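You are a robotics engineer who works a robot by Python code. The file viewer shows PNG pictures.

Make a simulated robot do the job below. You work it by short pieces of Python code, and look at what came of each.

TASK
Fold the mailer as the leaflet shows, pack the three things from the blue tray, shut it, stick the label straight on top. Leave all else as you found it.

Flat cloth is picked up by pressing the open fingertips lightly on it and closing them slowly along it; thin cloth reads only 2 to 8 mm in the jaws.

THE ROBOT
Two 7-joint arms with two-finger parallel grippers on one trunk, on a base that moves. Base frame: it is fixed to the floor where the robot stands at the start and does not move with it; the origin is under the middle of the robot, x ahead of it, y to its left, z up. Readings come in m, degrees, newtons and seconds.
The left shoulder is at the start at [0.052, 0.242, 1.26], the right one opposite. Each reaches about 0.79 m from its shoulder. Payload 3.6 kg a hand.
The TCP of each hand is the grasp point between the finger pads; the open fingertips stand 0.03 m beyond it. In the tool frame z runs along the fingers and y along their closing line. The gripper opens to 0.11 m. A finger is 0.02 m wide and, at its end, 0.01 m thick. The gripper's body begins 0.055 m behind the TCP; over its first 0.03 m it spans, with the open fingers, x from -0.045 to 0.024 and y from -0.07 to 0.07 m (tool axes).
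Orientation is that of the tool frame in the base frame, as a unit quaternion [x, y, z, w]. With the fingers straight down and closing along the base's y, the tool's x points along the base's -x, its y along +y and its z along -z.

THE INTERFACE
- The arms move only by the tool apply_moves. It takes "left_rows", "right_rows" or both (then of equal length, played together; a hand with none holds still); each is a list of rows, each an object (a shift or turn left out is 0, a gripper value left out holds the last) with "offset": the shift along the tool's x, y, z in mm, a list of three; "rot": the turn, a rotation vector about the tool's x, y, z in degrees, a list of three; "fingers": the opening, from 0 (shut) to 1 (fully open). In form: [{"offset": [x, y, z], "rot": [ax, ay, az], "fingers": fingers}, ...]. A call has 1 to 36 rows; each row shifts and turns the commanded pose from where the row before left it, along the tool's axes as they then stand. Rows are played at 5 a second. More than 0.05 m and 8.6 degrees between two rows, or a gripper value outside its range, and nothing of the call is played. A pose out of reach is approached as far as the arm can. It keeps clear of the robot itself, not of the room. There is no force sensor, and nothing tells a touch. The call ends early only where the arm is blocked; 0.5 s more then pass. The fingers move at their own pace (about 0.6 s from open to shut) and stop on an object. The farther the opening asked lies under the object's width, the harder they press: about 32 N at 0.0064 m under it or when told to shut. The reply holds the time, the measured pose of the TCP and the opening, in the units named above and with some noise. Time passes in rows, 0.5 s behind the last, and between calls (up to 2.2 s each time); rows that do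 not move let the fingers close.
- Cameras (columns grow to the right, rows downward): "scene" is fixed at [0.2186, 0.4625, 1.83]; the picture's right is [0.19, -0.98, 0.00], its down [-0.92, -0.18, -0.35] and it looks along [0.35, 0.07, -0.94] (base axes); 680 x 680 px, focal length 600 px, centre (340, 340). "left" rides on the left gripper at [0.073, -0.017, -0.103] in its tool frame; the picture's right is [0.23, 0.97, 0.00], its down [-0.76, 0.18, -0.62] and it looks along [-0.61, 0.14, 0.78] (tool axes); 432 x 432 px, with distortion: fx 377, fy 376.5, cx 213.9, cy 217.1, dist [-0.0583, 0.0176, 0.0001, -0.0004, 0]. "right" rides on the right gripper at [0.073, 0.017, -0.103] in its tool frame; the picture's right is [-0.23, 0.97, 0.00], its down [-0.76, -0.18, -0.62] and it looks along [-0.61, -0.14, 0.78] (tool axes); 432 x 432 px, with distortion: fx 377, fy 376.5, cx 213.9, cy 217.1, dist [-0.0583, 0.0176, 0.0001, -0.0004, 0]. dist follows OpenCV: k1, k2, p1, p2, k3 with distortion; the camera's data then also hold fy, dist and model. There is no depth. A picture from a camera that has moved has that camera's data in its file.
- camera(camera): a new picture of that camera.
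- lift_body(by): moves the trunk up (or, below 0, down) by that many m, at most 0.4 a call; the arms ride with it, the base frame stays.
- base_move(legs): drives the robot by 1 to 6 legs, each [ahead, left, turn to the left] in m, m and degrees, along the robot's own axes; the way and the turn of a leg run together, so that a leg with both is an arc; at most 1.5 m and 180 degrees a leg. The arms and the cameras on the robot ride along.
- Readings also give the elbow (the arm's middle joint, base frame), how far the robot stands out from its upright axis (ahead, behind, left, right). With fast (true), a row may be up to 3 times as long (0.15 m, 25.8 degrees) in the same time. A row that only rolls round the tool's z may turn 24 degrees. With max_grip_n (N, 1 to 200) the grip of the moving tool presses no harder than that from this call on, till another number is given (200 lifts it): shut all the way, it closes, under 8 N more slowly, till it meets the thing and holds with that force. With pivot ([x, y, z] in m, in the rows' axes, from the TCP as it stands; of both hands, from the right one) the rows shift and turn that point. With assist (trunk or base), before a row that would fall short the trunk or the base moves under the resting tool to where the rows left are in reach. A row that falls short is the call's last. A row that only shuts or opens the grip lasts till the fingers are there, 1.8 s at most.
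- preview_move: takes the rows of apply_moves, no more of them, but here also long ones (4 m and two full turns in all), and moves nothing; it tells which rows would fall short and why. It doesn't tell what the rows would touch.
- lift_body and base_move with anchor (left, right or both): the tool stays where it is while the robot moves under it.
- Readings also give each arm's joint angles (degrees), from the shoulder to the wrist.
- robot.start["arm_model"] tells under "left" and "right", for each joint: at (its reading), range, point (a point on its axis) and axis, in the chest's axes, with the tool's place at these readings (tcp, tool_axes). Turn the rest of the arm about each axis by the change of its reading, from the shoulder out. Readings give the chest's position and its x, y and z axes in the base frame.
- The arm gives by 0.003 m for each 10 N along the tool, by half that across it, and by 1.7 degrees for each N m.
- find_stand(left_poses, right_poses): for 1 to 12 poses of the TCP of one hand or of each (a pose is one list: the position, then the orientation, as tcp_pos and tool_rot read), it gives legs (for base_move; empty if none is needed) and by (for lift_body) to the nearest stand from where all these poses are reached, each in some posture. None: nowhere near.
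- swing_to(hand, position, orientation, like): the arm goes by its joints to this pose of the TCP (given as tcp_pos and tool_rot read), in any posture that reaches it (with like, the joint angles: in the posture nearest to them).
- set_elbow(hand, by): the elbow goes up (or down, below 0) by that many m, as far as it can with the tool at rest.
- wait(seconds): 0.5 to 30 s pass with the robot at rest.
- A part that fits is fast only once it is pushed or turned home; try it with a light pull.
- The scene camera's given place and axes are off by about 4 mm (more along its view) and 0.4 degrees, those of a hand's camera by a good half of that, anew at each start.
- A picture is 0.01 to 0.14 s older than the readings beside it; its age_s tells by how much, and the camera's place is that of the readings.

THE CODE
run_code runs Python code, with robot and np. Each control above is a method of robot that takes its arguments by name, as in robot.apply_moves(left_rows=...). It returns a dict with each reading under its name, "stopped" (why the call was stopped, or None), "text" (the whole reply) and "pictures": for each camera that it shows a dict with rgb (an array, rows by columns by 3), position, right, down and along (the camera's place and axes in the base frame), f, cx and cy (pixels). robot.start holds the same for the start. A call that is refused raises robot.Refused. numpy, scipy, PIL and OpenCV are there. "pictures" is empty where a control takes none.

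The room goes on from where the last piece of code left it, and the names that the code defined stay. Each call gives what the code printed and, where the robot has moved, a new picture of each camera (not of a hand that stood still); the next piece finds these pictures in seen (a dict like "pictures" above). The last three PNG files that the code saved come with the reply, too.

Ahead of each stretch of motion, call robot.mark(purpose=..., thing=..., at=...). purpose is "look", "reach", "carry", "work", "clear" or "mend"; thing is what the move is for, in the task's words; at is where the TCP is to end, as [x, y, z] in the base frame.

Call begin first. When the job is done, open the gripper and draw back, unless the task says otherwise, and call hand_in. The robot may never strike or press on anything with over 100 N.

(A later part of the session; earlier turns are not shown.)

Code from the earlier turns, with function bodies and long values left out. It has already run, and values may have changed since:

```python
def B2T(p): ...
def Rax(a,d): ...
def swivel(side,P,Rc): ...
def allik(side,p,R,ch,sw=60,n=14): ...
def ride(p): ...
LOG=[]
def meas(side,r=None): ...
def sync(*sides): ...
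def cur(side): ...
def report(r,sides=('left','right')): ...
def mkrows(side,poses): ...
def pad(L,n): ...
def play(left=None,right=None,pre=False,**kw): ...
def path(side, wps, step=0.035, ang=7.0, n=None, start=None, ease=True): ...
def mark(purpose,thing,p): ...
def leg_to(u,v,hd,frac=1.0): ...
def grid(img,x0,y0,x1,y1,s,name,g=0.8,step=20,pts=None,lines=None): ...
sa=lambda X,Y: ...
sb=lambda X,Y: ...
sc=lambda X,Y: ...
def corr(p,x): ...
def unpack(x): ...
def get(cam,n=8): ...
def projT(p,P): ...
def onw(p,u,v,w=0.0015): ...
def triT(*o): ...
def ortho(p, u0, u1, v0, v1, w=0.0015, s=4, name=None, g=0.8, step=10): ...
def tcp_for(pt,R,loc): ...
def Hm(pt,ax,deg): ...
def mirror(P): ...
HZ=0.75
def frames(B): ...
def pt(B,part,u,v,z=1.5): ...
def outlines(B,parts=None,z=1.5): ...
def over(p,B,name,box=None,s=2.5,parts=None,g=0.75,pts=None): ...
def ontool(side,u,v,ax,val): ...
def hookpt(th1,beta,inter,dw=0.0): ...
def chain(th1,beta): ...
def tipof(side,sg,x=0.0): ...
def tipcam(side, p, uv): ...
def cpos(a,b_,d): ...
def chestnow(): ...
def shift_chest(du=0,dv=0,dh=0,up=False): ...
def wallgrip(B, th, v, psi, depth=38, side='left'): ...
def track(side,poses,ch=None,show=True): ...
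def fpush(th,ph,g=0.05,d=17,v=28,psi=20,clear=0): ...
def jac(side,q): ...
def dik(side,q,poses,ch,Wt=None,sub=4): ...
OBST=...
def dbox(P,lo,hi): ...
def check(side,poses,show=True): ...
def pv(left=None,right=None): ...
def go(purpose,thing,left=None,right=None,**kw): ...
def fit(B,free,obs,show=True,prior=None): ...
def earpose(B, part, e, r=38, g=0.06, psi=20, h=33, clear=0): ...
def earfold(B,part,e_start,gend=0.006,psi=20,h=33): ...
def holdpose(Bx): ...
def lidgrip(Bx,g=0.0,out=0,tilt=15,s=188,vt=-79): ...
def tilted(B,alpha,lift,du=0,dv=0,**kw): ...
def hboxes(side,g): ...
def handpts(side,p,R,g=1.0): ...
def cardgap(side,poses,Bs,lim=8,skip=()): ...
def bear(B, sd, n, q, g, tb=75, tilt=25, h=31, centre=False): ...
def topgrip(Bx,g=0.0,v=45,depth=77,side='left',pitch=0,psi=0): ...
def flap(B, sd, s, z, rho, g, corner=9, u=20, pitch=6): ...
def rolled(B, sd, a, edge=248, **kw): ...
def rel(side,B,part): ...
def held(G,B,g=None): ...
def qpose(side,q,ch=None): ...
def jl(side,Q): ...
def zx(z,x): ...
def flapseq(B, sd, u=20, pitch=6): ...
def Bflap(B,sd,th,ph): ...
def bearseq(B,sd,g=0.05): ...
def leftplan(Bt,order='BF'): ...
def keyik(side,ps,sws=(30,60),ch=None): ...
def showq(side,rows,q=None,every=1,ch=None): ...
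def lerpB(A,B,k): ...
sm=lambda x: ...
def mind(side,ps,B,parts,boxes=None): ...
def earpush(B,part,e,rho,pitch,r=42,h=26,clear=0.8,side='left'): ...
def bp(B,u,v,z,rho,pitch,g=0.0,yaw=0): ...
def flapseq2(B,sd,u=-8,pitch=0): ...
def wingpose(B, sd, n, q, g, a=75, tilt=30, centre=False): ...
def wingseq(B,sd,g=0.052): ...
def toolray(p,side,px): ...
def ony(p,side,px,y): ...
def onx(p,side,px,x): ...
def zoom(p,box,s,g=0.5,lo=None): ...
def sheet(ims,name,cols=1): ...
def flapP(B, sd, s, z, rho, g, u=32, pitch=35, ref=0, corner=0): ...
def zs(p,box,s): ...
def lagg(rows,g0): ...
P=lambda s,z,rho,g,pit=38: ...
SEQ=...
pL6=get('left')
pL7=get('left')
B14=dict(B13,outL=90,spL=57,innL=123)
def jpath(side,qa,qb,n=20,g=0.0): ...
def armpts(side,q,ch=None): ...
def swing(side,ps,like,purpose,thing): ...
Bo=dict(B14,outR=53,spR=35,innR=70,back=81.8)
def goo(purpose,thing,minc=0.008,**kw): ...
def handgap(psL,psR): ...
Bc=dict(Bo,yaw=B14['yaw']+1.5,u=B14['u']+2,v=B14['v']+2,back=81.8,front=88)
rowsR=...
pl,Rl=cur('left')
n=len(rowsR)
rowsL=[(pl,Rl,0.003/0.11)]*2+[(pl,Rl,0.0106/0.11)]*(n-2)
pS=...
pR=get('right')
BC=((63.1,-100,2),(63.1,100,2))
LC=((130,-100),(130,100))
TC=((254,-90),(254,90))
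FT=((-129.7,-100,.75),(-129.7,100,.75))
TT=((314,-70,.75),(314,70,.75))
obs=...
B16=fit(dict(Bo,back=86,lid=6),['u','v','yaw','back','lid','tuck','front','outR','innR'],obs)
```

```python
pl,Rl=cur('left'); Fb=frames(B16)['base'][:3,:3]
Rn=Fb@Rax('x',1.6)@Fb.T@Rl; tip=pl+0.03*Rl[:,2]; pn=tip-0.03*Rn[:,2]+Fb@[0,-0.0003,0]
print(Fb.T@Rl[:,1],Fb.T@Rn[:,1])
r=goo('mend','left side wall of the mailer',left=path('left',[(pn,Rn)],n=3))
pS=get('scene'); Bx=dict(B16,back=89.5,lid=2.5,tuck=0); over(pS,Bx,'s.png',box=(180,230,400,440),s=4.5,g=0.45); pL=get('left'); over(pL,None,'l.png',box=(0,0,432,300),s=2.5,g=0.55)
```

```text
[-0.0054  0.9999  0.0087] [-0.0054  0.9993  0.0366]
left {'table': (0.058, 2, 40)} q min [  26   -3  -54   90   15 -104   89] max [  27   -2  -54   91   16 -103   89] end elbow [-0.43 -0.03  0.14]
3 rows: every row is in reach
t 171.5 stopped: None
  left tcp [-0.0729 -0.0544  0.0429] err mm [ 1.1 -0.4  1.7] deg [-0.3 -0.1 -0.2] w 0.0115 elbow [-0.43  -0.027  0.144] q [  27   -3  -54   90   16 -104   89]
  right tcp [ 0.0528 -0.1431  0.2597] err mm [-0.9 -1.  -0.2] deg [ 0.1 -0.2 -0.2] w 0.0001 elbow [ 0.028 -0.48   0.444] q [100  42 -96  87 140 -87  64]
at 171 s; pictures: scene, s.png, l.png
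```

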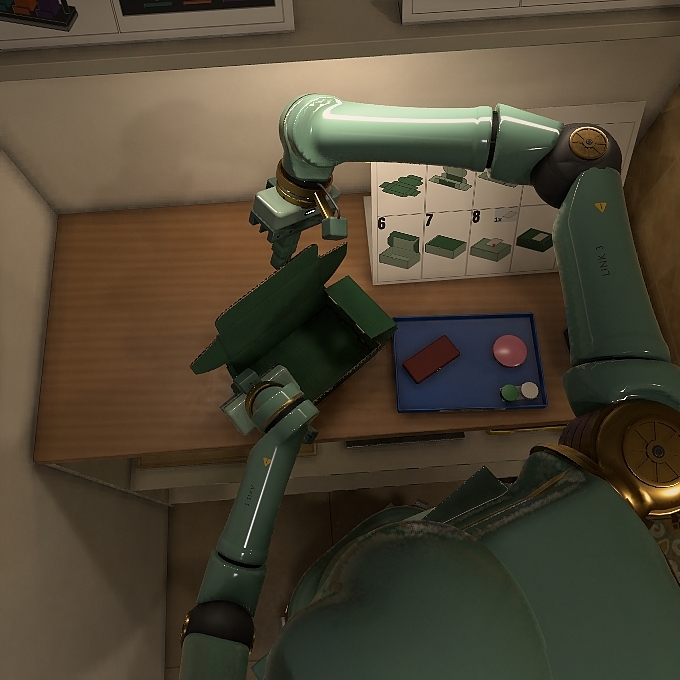

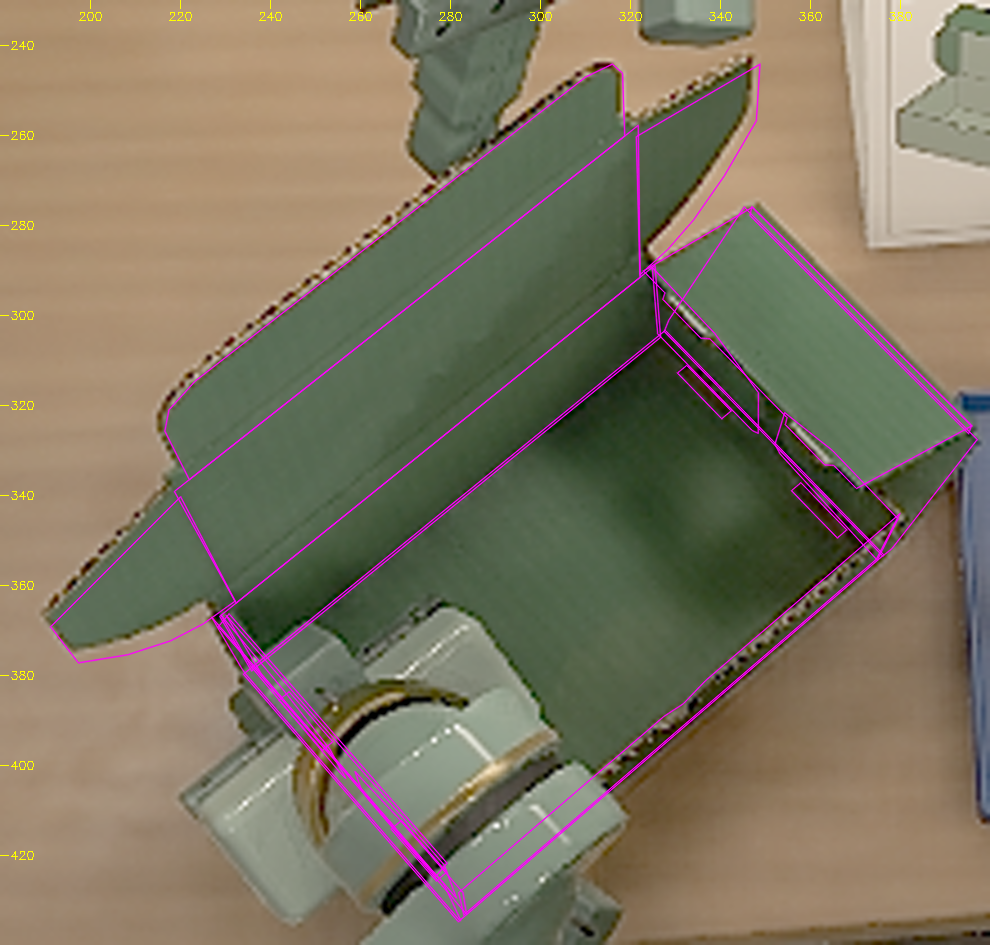

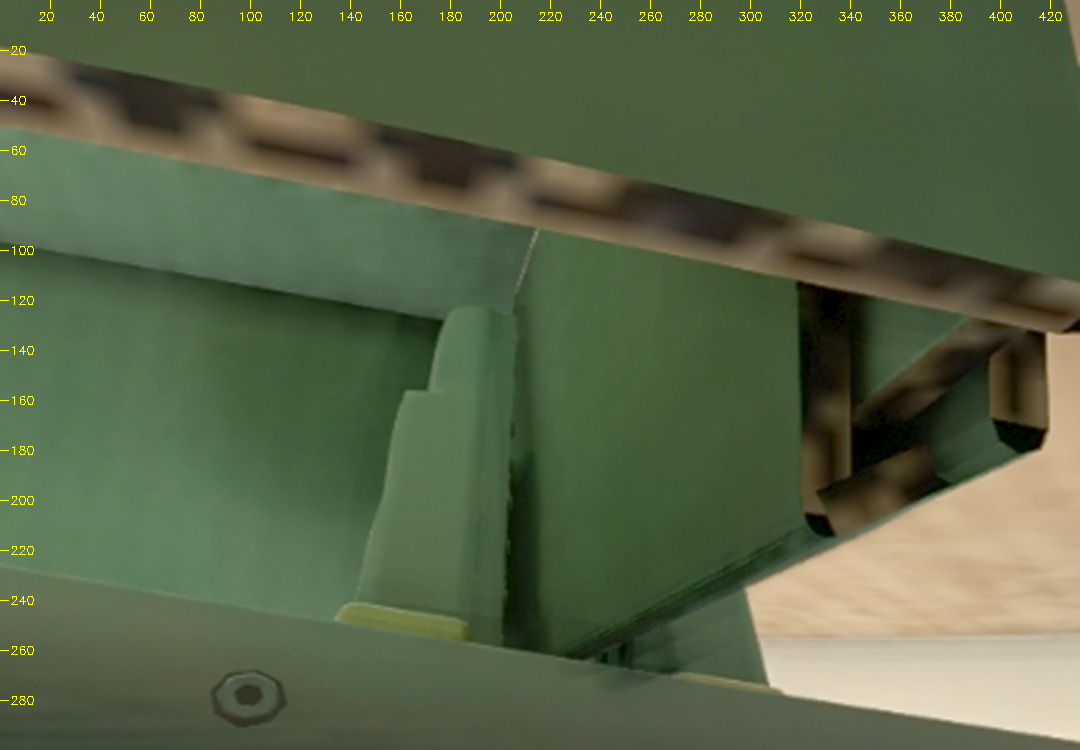

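```python
pl,Rl=cur('left'); Rn=Fb@Rax('x',-1.4)@Fb.T@Rl; tip=pl+0.03*Rl[:,2]; pn=tip-0.03*Rn[:,2]
r=goo('mend','left side wall of the mailer',left=[(pn,Rn,0.021/0.11)]*2)
pS=get('scene'); over(pS,Bx,'s.png',box=(180,230,400,440),s=4.5,g=0.45); pL=get('left'); over(pL,None,'l.png',box=(0,0,432,300),s=2.5,g=0.55)
```

```text
left {'table': (0.059, 0, 40)} q min [  26   -2  -54   91   16 -103   89] max [  26   -2  -54   91   16 -103   89] end elbow [-0.43 -0.03  0.14]
2 rows: every row is in reach
t 172.3 stopped: None
  left tcp [-0.0731 -0.0529  0.0433] err mm [1.3 0.7 2.1] deg [-0.3 -0.   0.1] w 0.019 elbow [-0.432 -0.026  0.142] q [  26   -3  -54   91   16 -103   89]
  right tcp [ 0.053  -0.1432  0.2594] err mm [-0.7 -1.1 -0.5] deg [ 0.1 -0.2 -0.2] w 0.0001 elbow [ 0.028 -0.48   0.444] q [100  42 -96  87 140 -87  64]
at 172 s; pictures: scene, left, s.png, l.png
```

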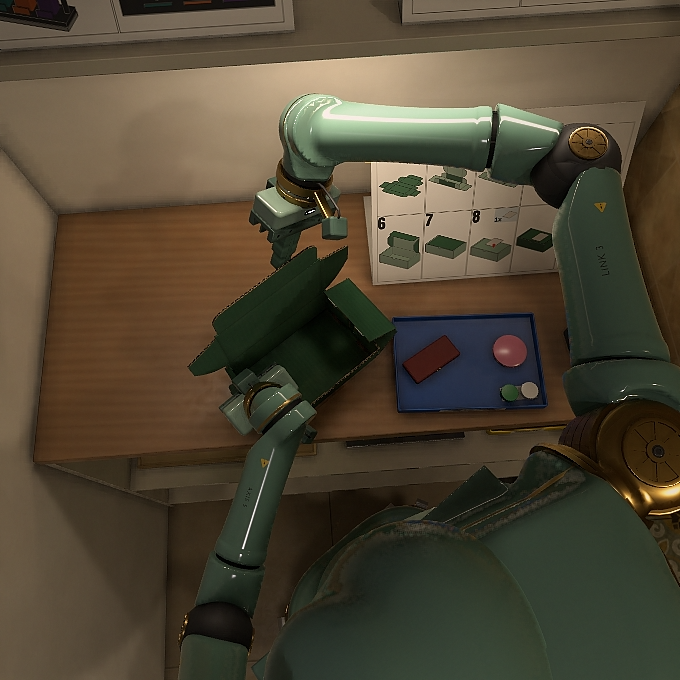

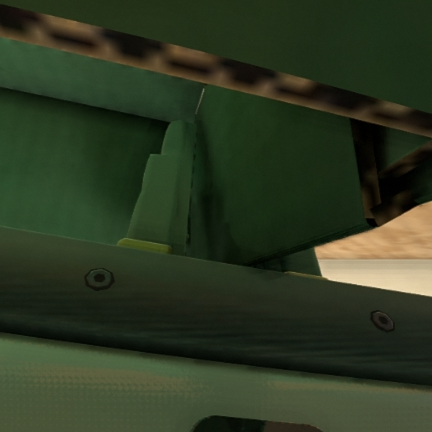

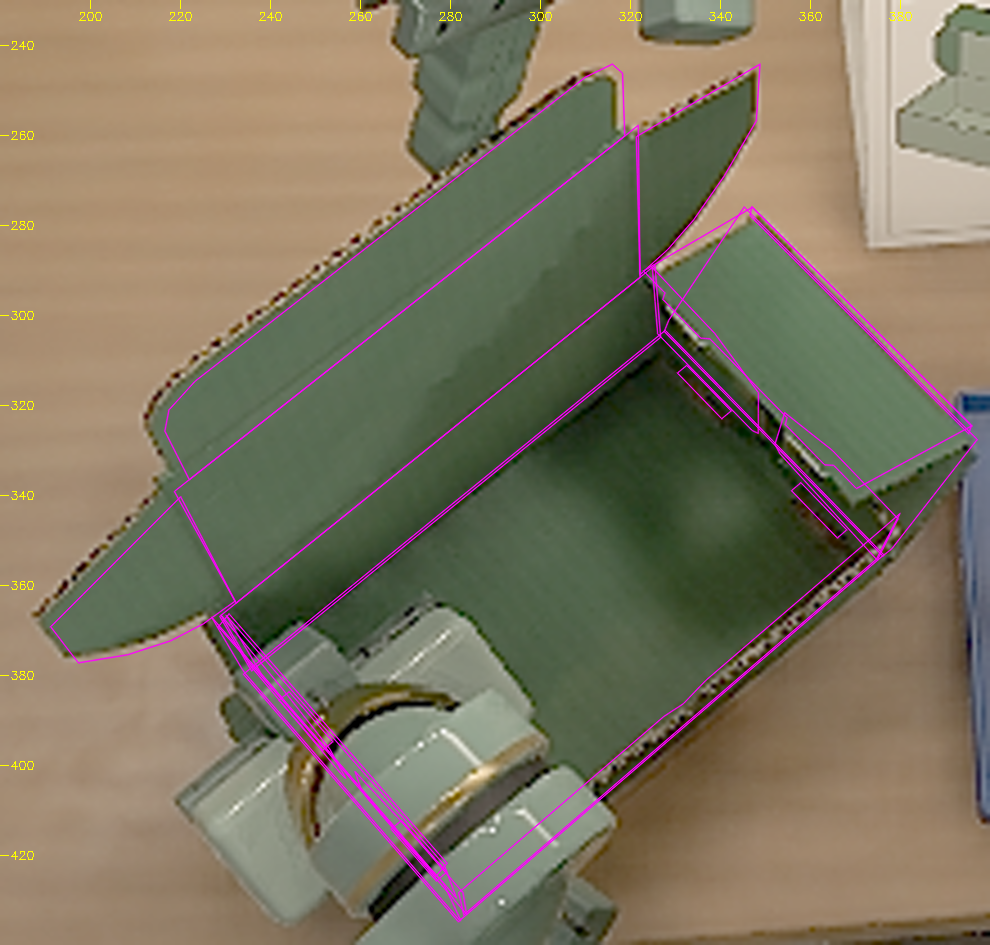

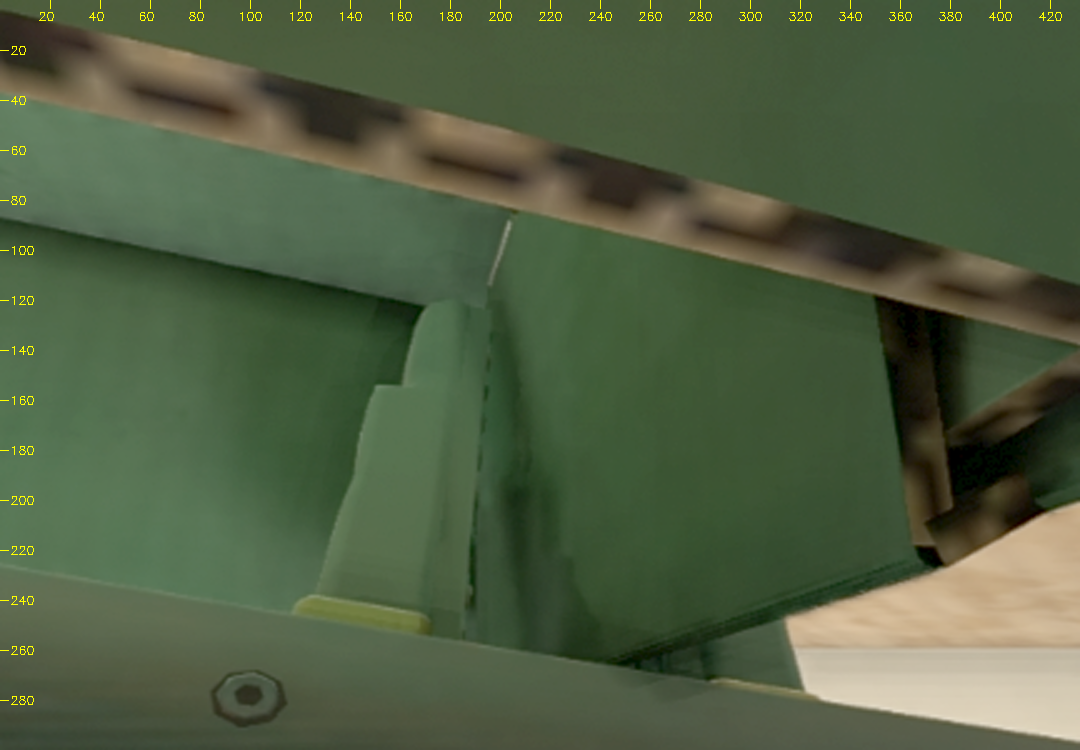

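```python
pr,Rr=cur('right'); pl,Rl=cur('left')
r=goo('work','back wall of the mailer',right=path('right',[(pr+Fb@[-0.004,0,0],Rr)],n=2))
r=goo('work','ears in the left side wall',left=[(pl,Rl,0.003/0.11)]*3,max_grip_n=10)
pS=get('scene'); pR=get('right'); over(pS,None,'s.png',box=(180,230,400,440),s=4.5,g=0.45); over(pR,None,'r.png',box=(0,0,432,230),s=2.5,g=0.45); pL=get('left'); over(pL,None,'l.png',box=(0,0,432,300),s=2.5,g=0.55)
```

```text
right {'shelf': (0.042, 1, 5)} q min [ 99  42 -96  87 140 -87  64] max [100  42 -96  88 140 -87  64] end elbow [ 0.03 -0.48  0.44]
2 rows: every row is in reach
t 173.3 stopped: None
  left tcp [-0.0733 -0.0531  0.0433] err mm [1.1 0.5 2.1] deg [-0.1 -0.1 -0.1] w 0.0211 elbow [-0.432 -0.026  0.142] q [  26   -3  -54   91   16 -103   89]
  right tcp [ 0.0516 -0.1448  0.2595] err mm [ 1.1 -0.3 -0.4] deg [ 0.1 -0.2 -0.2] w 0.0001 elbow [ 0.027 -0.481  0.445] q [100  42 -96  88 140 -87  64]
left {'table': (0.059, 0, 40)} q min [  26   -2  -54   91   15 -103   89] max [  26   -2  -54   91   15 -103   89] end elbow [-0.43 -0.03  0.14]
3 rows: every row is in reach
t 174.9 stopped: None
  left tcp [-0.0752 -0.0536  0.0426] err mm [-0.8 -0.   1.4] deg [-0.1 -0.3  0.1] w 0.0085 elbow [-0.431 -0.026  0.143] q [  26   -3  -54   91   16 -103   89]
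  right tcp [ 0.0514 -0.1448  0.2596] err mm [ 0.9 -0.3 -0.3] deg [ 0.1 -0.2 -0.1] w 0.0001 elbow [ 0.027 -0.481  0.445] q [100  42 -96  88 140 -87  64]
at 175 s; pictures: scene, right, left, s.png, r.png, l.png
```

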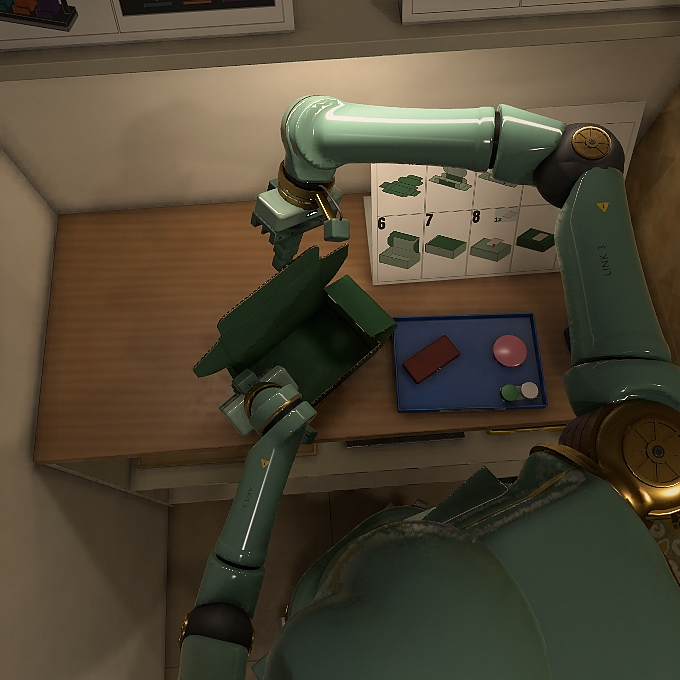

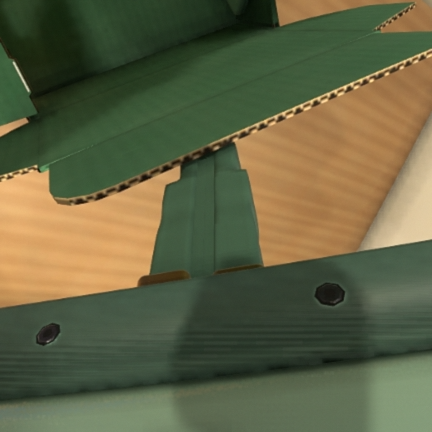

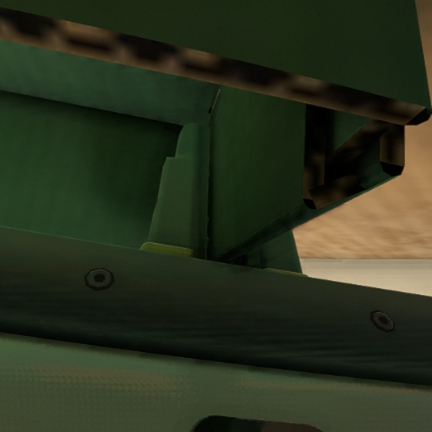

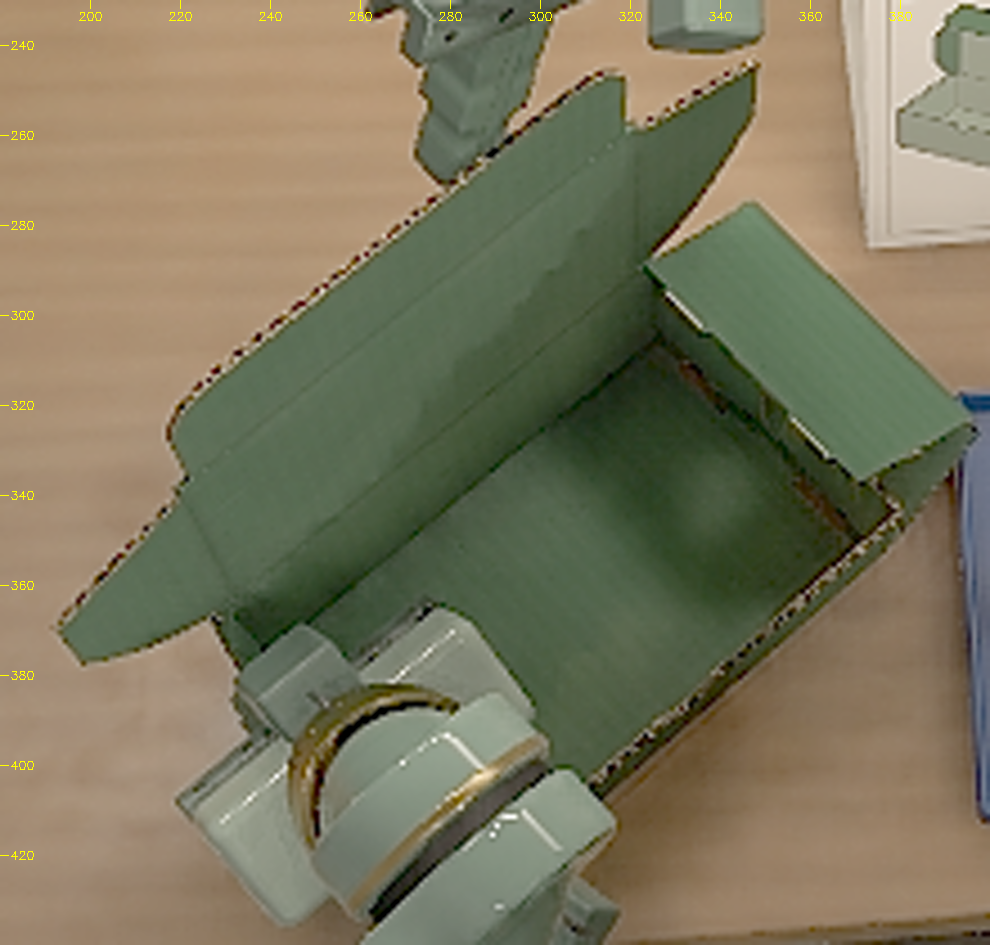

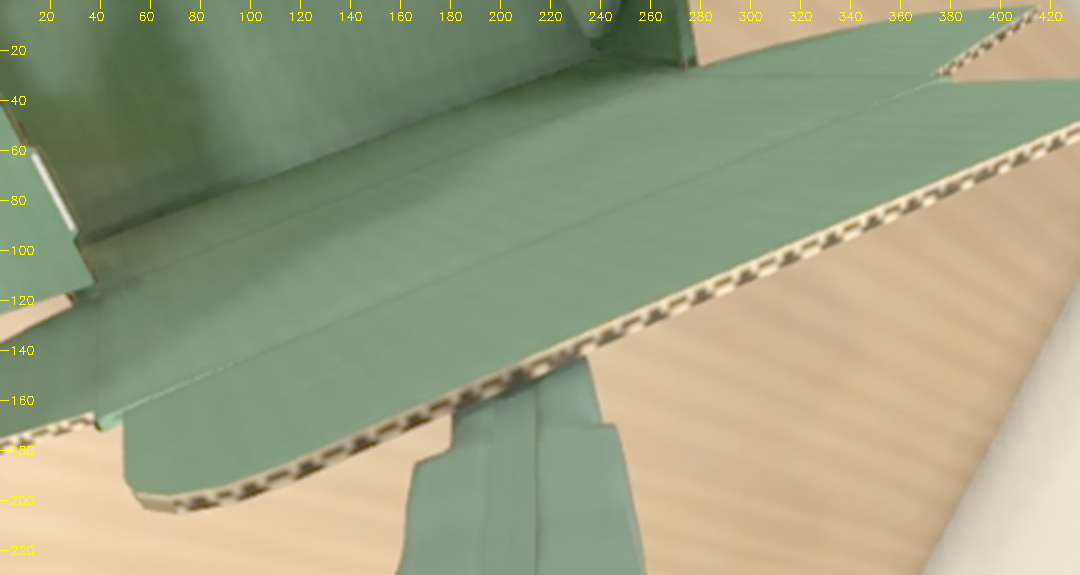

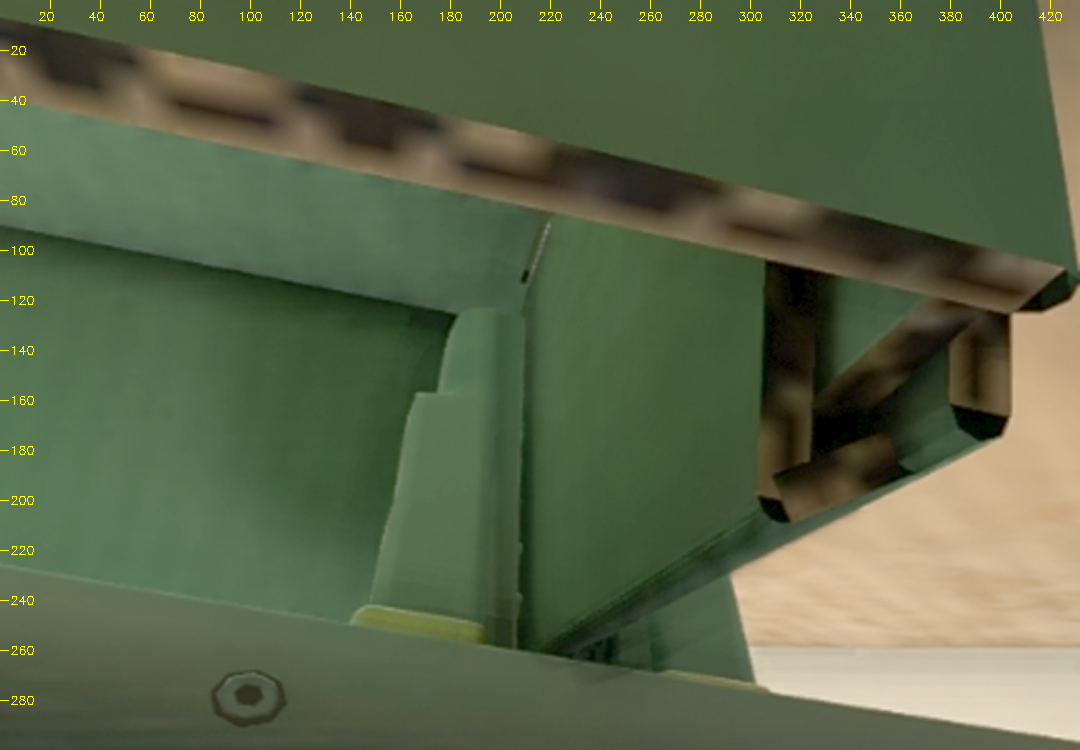

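```python
import inspect
pS=get('scene');pL=get('left');pR=get('right')
Bt=dict(B16,back=87.5,lid=3)
over(pS,Bt,'a.png',s=2.6)
sheet([zoom(pL,(0,0,432,432),2,g=0.7),zoom(pR,(0,0,432,432),2,g=0.7)],'b.png',cols=2)
zoom(pS,(50,130,480,500),2.4,g=0.7).save('c.png')
print(BC,LC,TC,FT,TT)
```

```text
((63.1, -100, 2), (63.1, 100, 2)) ((130, -100), (130, 100)) ((254, -90), (254, 90)) ((-129.7, -100, 0.75), (-129.7, 100, 0.75)) ((314, -70, 0.75), (314, 70, 0.75))
at 175 s; pictures: a.png, b.png, c.png
```

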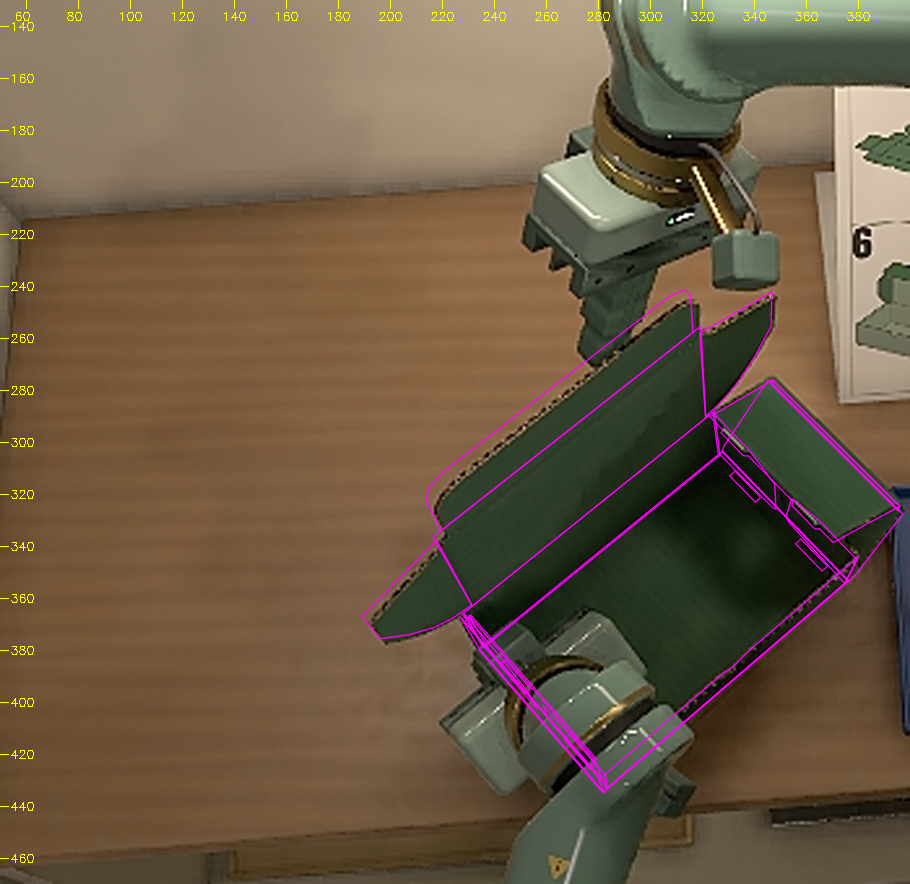

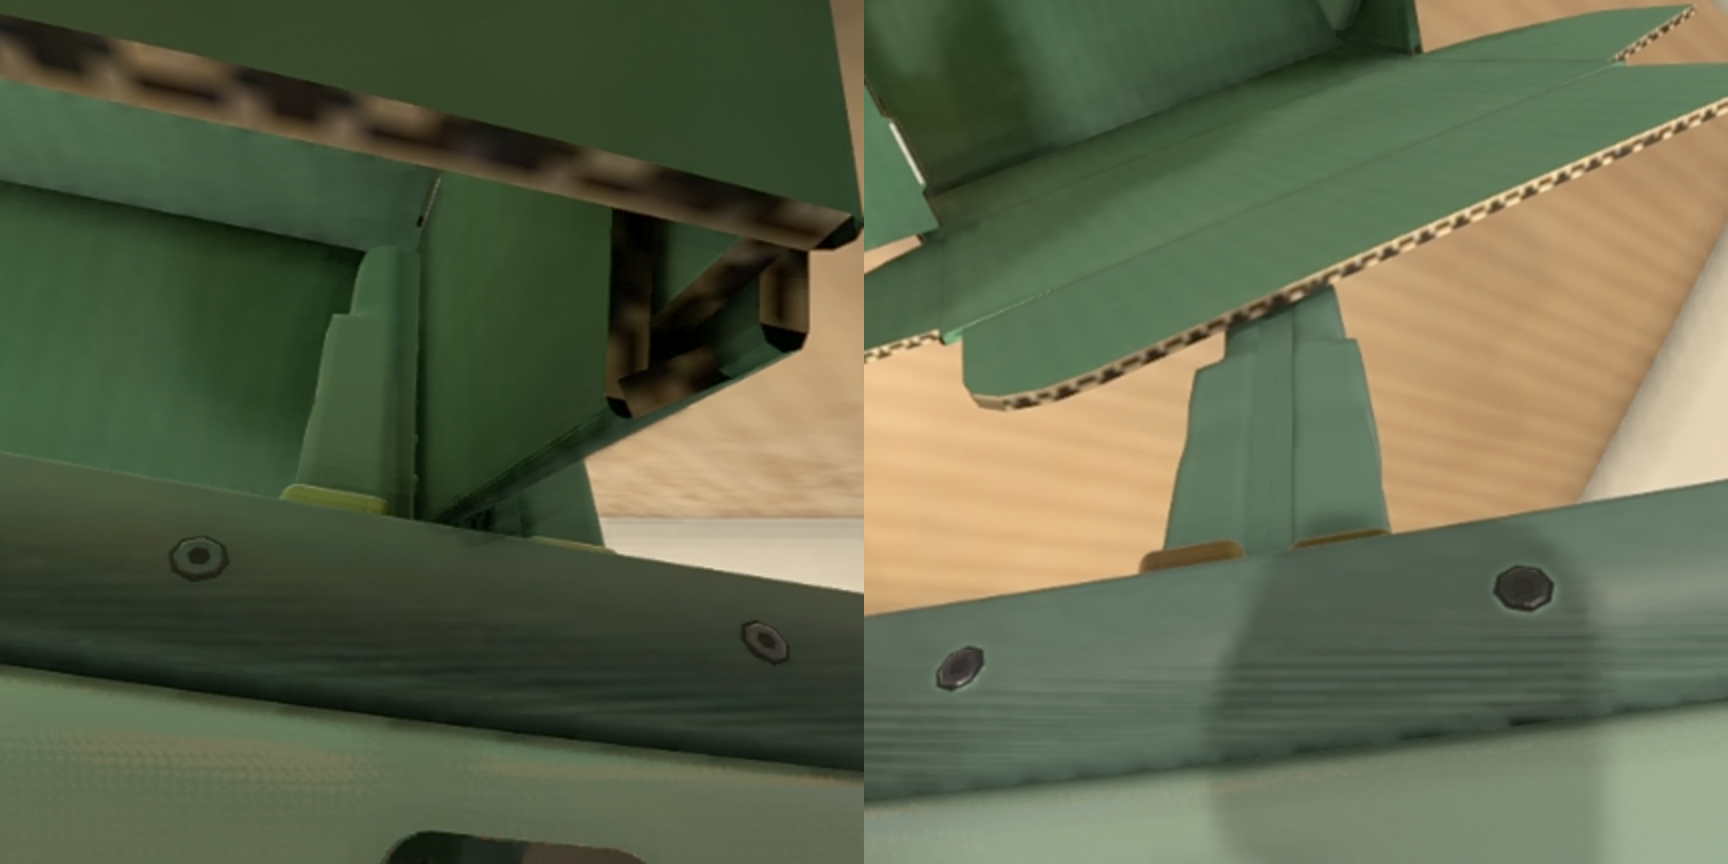

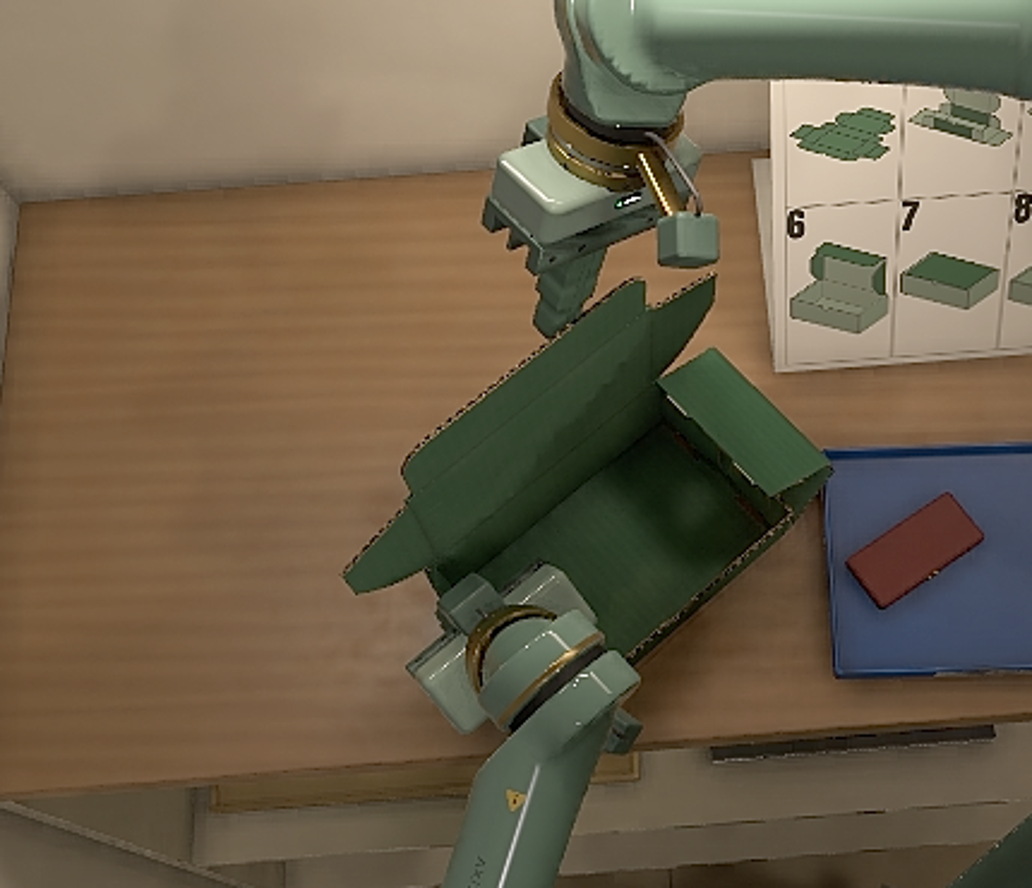

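```python
over(pS,Bt,'a.png',box=(290,230,410,420),s=5.5)
over(pR,Bt,'b.png',s=2.6)
over(pL,Bt,'c.png',s=2.6)
print(OBST); print(HZ); print(SEQ)
```

```text
{'printer': ([-0.145, -0.76, 0], [0.02, -0.59, 0.075]), 'tray': ([-0.13, -0.57, 0], [0.05, -0.295, 0.03]), 'post': ([-0.19, -0.95, -1], [0.3, -0.775, 1.3]), 'table': ([-0.162, -0.78, -0.03], [0.31, 0.31, -0.001]), 'Lwall': ([-2, 0.305, -1], [1, 1, 2]), 'Bwall': ([0.31, -1, -1], [1, 1, 2]), 'leaf1': ([0.112, -0.71, 0], [0.31, -0.28, 0.05]), 'leaf2': ([0.142, -0.71, 0], [0.31, -0.28, 0.1]), 'leaf3': ([0.173, -0.71, 0], [0.31, -0.28, 0.17]), 'leaf4': ([0.215, -0.71, 0], [0.31, -0.28, 0.26]), 'shelf': ([0.02, -1, 0.555], [0.31, 1, 0.75])}
0.75
[((array([-0.0882, -0.0341,  0.0878]), array([[-0.372 , -0.4107,  0.8324],
       [-0.8405,  0.5296, -0.1143],
       [-0.3939, -0.7422, -0.5422]]), 0.8727272727272727), 50, 142), ((array([-0.0788, -0.0471,  0.0841]), array([[-0.3662, -0.4263,  0.8271],
       [-0.831 ,  0.5498, -0.0846],
       [-0.4187, -0.7184, -0.5556]]), 0.8181818181818182), 70, 162), ((array([-0.0736, -0.0546,  0.0765]), array([[-0.3707, -0.4559,  0.8091],
       [-0.8079,  0.588 , -0.0388],
       [-0.4581, -0.6681, -0.5863]]), 0.6909090909090909), 88, 180), ((array([-0.0739, -0.0542,  0.0683]), array([[-0.4014, -0.4962,  0.7698],
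       [-0.7683,  0.64  ,  0.0119],
       [-0.4986, -0.5867, -0.6382]]), 0.5636363636363636), 89, 192), ((array([-0.073 , -0.0553,  0.0625]), array([[-0.4461, -0.5414,  0.7126],
       [-0.7107,  0.6983,  0.0857],
       [-0.544 , -0.4682, -0.6963]]), 0.4727272727272727), 89, 210), ((array([-0.0726, -0.0559,  0.0568]), array([[-0.5004, -0.5797,  0.6431],
       [-0.6406,  0.7476,  0.1753],
       [-0.5824, -0.3242, -0.7454]]), 0.37272727272727274), 89, 228), ((array([-0.073 , -0.0554,  0.0517]), array([[-0.5577, -0.6036,  0.5697],
       [-0.5667,  0.7784,  0.27  ],
       [-0.6065, -0.1723, -0.7762]]), 0.2545454545454545), 89, 244), ((array([-0.0739, -0.0543,  0.0488]), array([[-0.5969, -0.6113,  0.5195],
       [-0.5161,  0.7884,  0.3347],
       [-0.6142, -0.0684, -0.7862]]), 0.16363636363636364), 89, 257), ((array([-0.0746, -0.0533,  0.0457]), array([[-0.6266, -0.6127,  0.4816],
       [-0.4779,  0.7902,  0.3836],
       [-0.6156,  0.0101, -0.788 ]]), 0.09454545454545454), 90, 269)]
at 175 s; pictures: a.png, b.png, c.png
```

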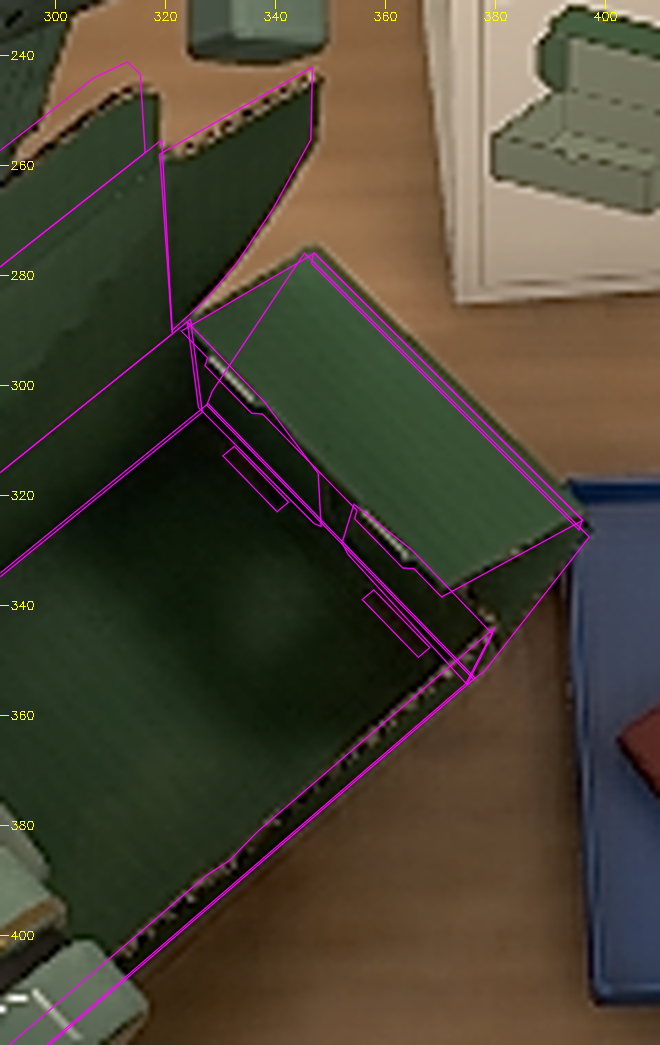

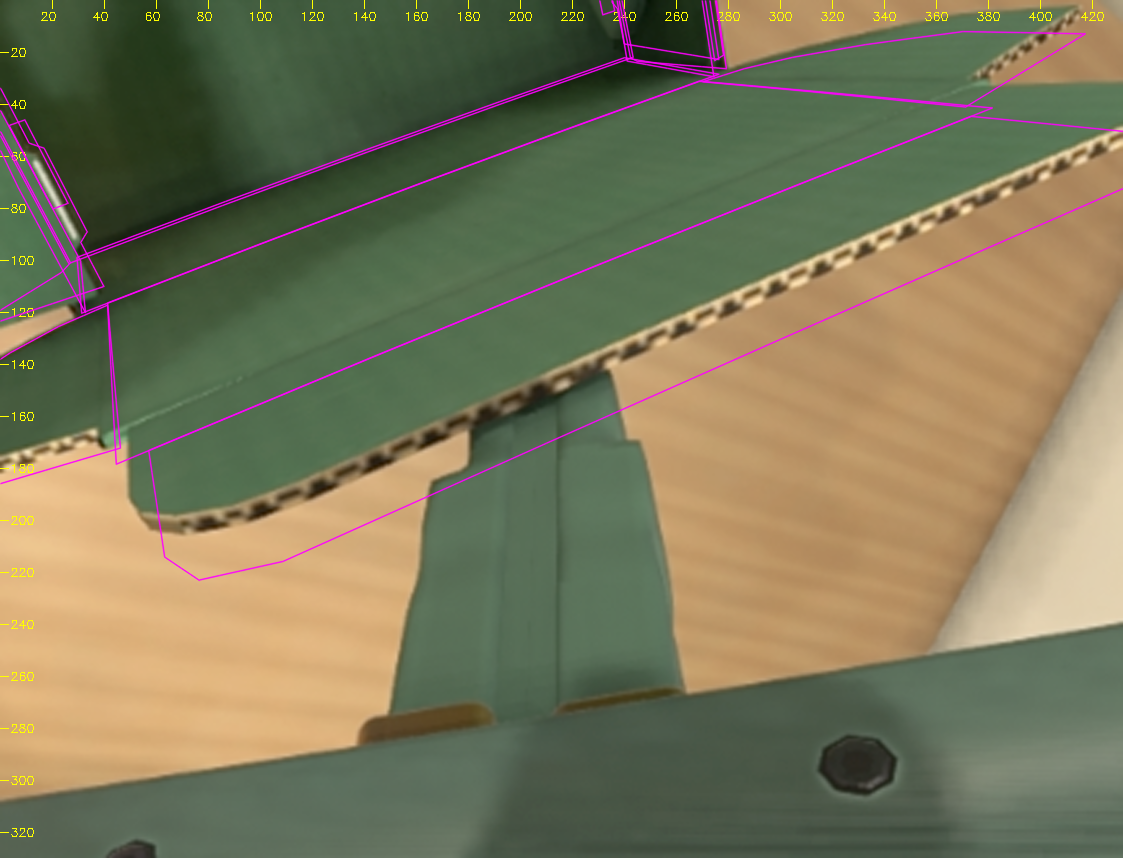

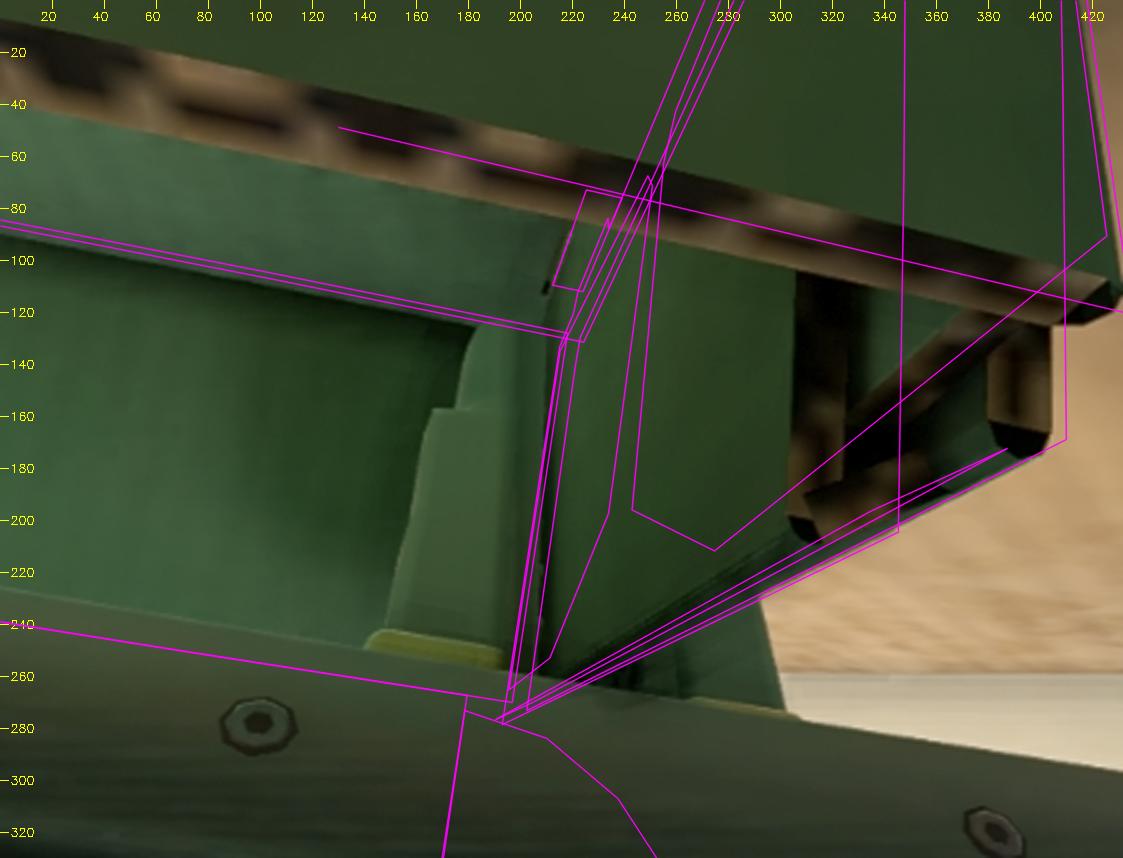

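```python
G=globals()
L_=[(k,v['rgb'].shape[0],B2T(v['position']).round(3)) for k,v in list(G.items()) if isinstance(v,dict) and 'rgb' in v and 'position' in v and v['rgb'].shape[0]==432]
for x in L_[-45:]: print(x)
for c,r in LOG[-22:]: print(round(r.get('time',0),1) if 'time' in r else list(r)[:3], [ (k,np.round(v,4)) for k,v in r.items() if 'open' in k or 'grip' in k])
print(list(LOG[-1][1]))
```

```text
('AL', 432, array([-0.401,  0.02 ,  0.245]))
('AR', 432, array([-0.327, -0.582,  0.268]))
('A', 432, array([-0.327, -0.582,  0.268]))
('pR', 432, array([ 0.013, -0.207,  0.364]))
('pL', 432, array([-0.158, -0.141,  0.081]))
('PL1', 432, array([-0.316, -0.522,  0.222]))
('PR1', 432, array([-0.424, -0.795,  0.272]))
('PL2', 432, array([-0.208, -0.316,  0.221]))
('PR2', 432, array([-0.243, -0.607,  0.271]))
('PL3', 432, array([-0.151,  0.001,  0.221]))
('PR3', 432, array([-0.081, -0.284,  0.272]))
('cL3', 432, array([-0.149,  0.001,  0.223]))
('cR3', 432, array([-0.081, -0.284,  0.27 ]))
('PL4', 432, array([-0.126,  0.013,  0.097]))
('PR4', 432, array([ 0.099, -0.208,  0.201]))
('PR5', 432, array([ 0.098, -0.207,  0.202]))
('PL5', 432, array([-0.224, -0.002,  0.096]))
('PR6', 432, array([ 0.117, -0.183,  0.136]))
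('PR7', 432, array([ 0.017, -0.183,  0.284]))
('PL7', 432, array([-0.225, -0.003,  0.096]))
('PR8', 432, array([-0.031, -0.184,  0.306]))
('PL9', 432, array([-0.031,  0.109,  0.306]))
('PR9', 432, array([ 0.047, -0.181,  0.135]))
('cL1', 432, array([-0.315, -0.522,  0.223]))
('cL2', 432, array([-0.207, -0.316,  0.222]))
('cR2', 432, array([-0.244, -0.606,  0.27 ]))
('pR2', 432, array([-0.036, -0.265,  0.141]))
('pL2', 432, array([-0.122,  0.149,  0.137]))
('pR3', 432, array([-0.036, -0.266,  0.141]))
('pL3', 432, array([-0.121,  0.15 ,  0.136]))
('pR4', 432, array([-0.038, -0.261,  0.14 ]))
('pL4', 432, array([-0.132,  0.143,  0.134]))
('pR5', 432, array([-0.038, -0.261,  0.14 ]))
('pL5', 432, array([-0.198, -0.071,  0.134]))
('pL6', 432, array([-0.158, -0.139,  0.085]))
('pL7', 432, array([-0.159, -0.139,  0.078]))
['stopped', 'text', 'clock'] []
['stopped', 'text', 'clock'] []
['stopped', 'text', 'clock'] []
['stopped', 'text', 'clock'] []
['stopped', 'text', 'clock'] []
['stopped', 'text', 'clock'] []
['stopped', 'text', 'clock'] []
['stopped', 'text', 'clock'] []
['stopped', 'text', 'clock'] []
['stopped', 'text', 'clock'] []
['stopped', 'text', 'clock'] []
['stopped', 'text', 'clock'] []
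['stopped', 'text', 'clock'] []
['stopped', 'text', 'clock'] []
['stopped', 'text', 'clock'] []
['stopped', 'text', 'clock'] []
['stopped', 'text', 'clock'] []
['stopped', 'text', 'clock'] []
['stopped', 'text', 'clock'] []
['stopped', 'text', 'clock'] []
['stopped', 'text', 'clock'] []
['stopped', 'text', 'clock'] []
['stopped', 'text', 'clock', 'left_tcp_pos', 'left_tool_rot', 'left_width', 'left_joint angles', 'left_elbow', 'right_tcp_pos', 'right_tool_rot', 'right_width', 'right_joint angles', 'right_elbow', "left joints allow a turn about the tool's z of", 'trunk travel left (down, up)', 'robot x, y, heading', 'stands out', 'chest position', 'chest axes']
at 175 s; pictures: none, as the robot has not moved
```

```python
for c,r in LOG[-20:]: print(r['clock'],r['left_width'],B2T(np.array(r['left_tcp_pos'])).round(4),B2T(np.array(r['right_tcp_pos'])).round(3))
sheet([zoom(p,(150,20,432,300),2.2,g=0.55) for p in (pL6,pL7,pL)],'a.png',cols=3)
```

```text
135.5 0.0442 [-0.0356  0.0555  0.144 ] [ 0.033 -0.236  0.05 ]
136.8 0.0442 [-0.0364  0.0555  0.1444] [ 0.033 -0.236  0.039]
138.2 0.0442 [-0.0345  0.0567  0.1442] [ 0.033 -0.237  0.038]
140.3 0.0442 [-0.0441  0.0493  0.1445] [ 0.033 -0.235  0.039]
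144.3 0.0954 [-0.0893 -0.0217  0.0911] [ 0.033 -0.235  0.039]
147.8 0.0091 [-0.0751 -0.0534  0.0473] [ 0.034 -0.235  0.038]
148.8 0.011 [-0.0737 -0.0537  0.04  ] [ 0.033 -0.235  0.039]
150.7 0.0108 [-0.0745 -0.0528  0.0432] [ 0.041 -0.253  0.206]
158.2 0.0107 [-0.0745 -0.0529  0.0433] [ 0.059 -0.15   0.259]
159.1 0.0089 [-0.0743 -0.0532  0.0434] [ 0.059 -0.15   0.259]
161.8 0.0089 [-0.075  -0.0534  0.0426] [-0.1   -0.221  0.071]
163.1 0.0091 [-0.0738 -0.0522  0.0417] [-0.088 -0.213  0.071]
163.6 0.0096 [-0.0734 -0.0524  0.0417] [-0.086 -0.212  0.071]
165.7 0.01 [-0.0737 -0.052   0.0417] [-0.11  -0.182  0.069]
167.1 0.0094 [-0.0747 -0.0521  0.0414] [-0.119 -0.164  0.069]
170.6 0.0113 [-0.0733 -0.0539  0.043 ] [ 0.053 -0.143  0.259]
171.5 0.0115 [-0.0729 -0.0544  0.0429] [ 0.053 -0.143  0.26 ]
172.3 0.019 [-0.0731 -0.0529  0.0433] [ 0.053 -0.143  0.259]
173.3 0.0211 [-0.0733 -0.0531  0.0433] [ 0.052 -0.145  0.259]
174.9 0.0085 [-0.0752 -0.0536  0.0426] [ 0.051 -0.145  0.26 ]
at 175 s; pictures: a.png
```

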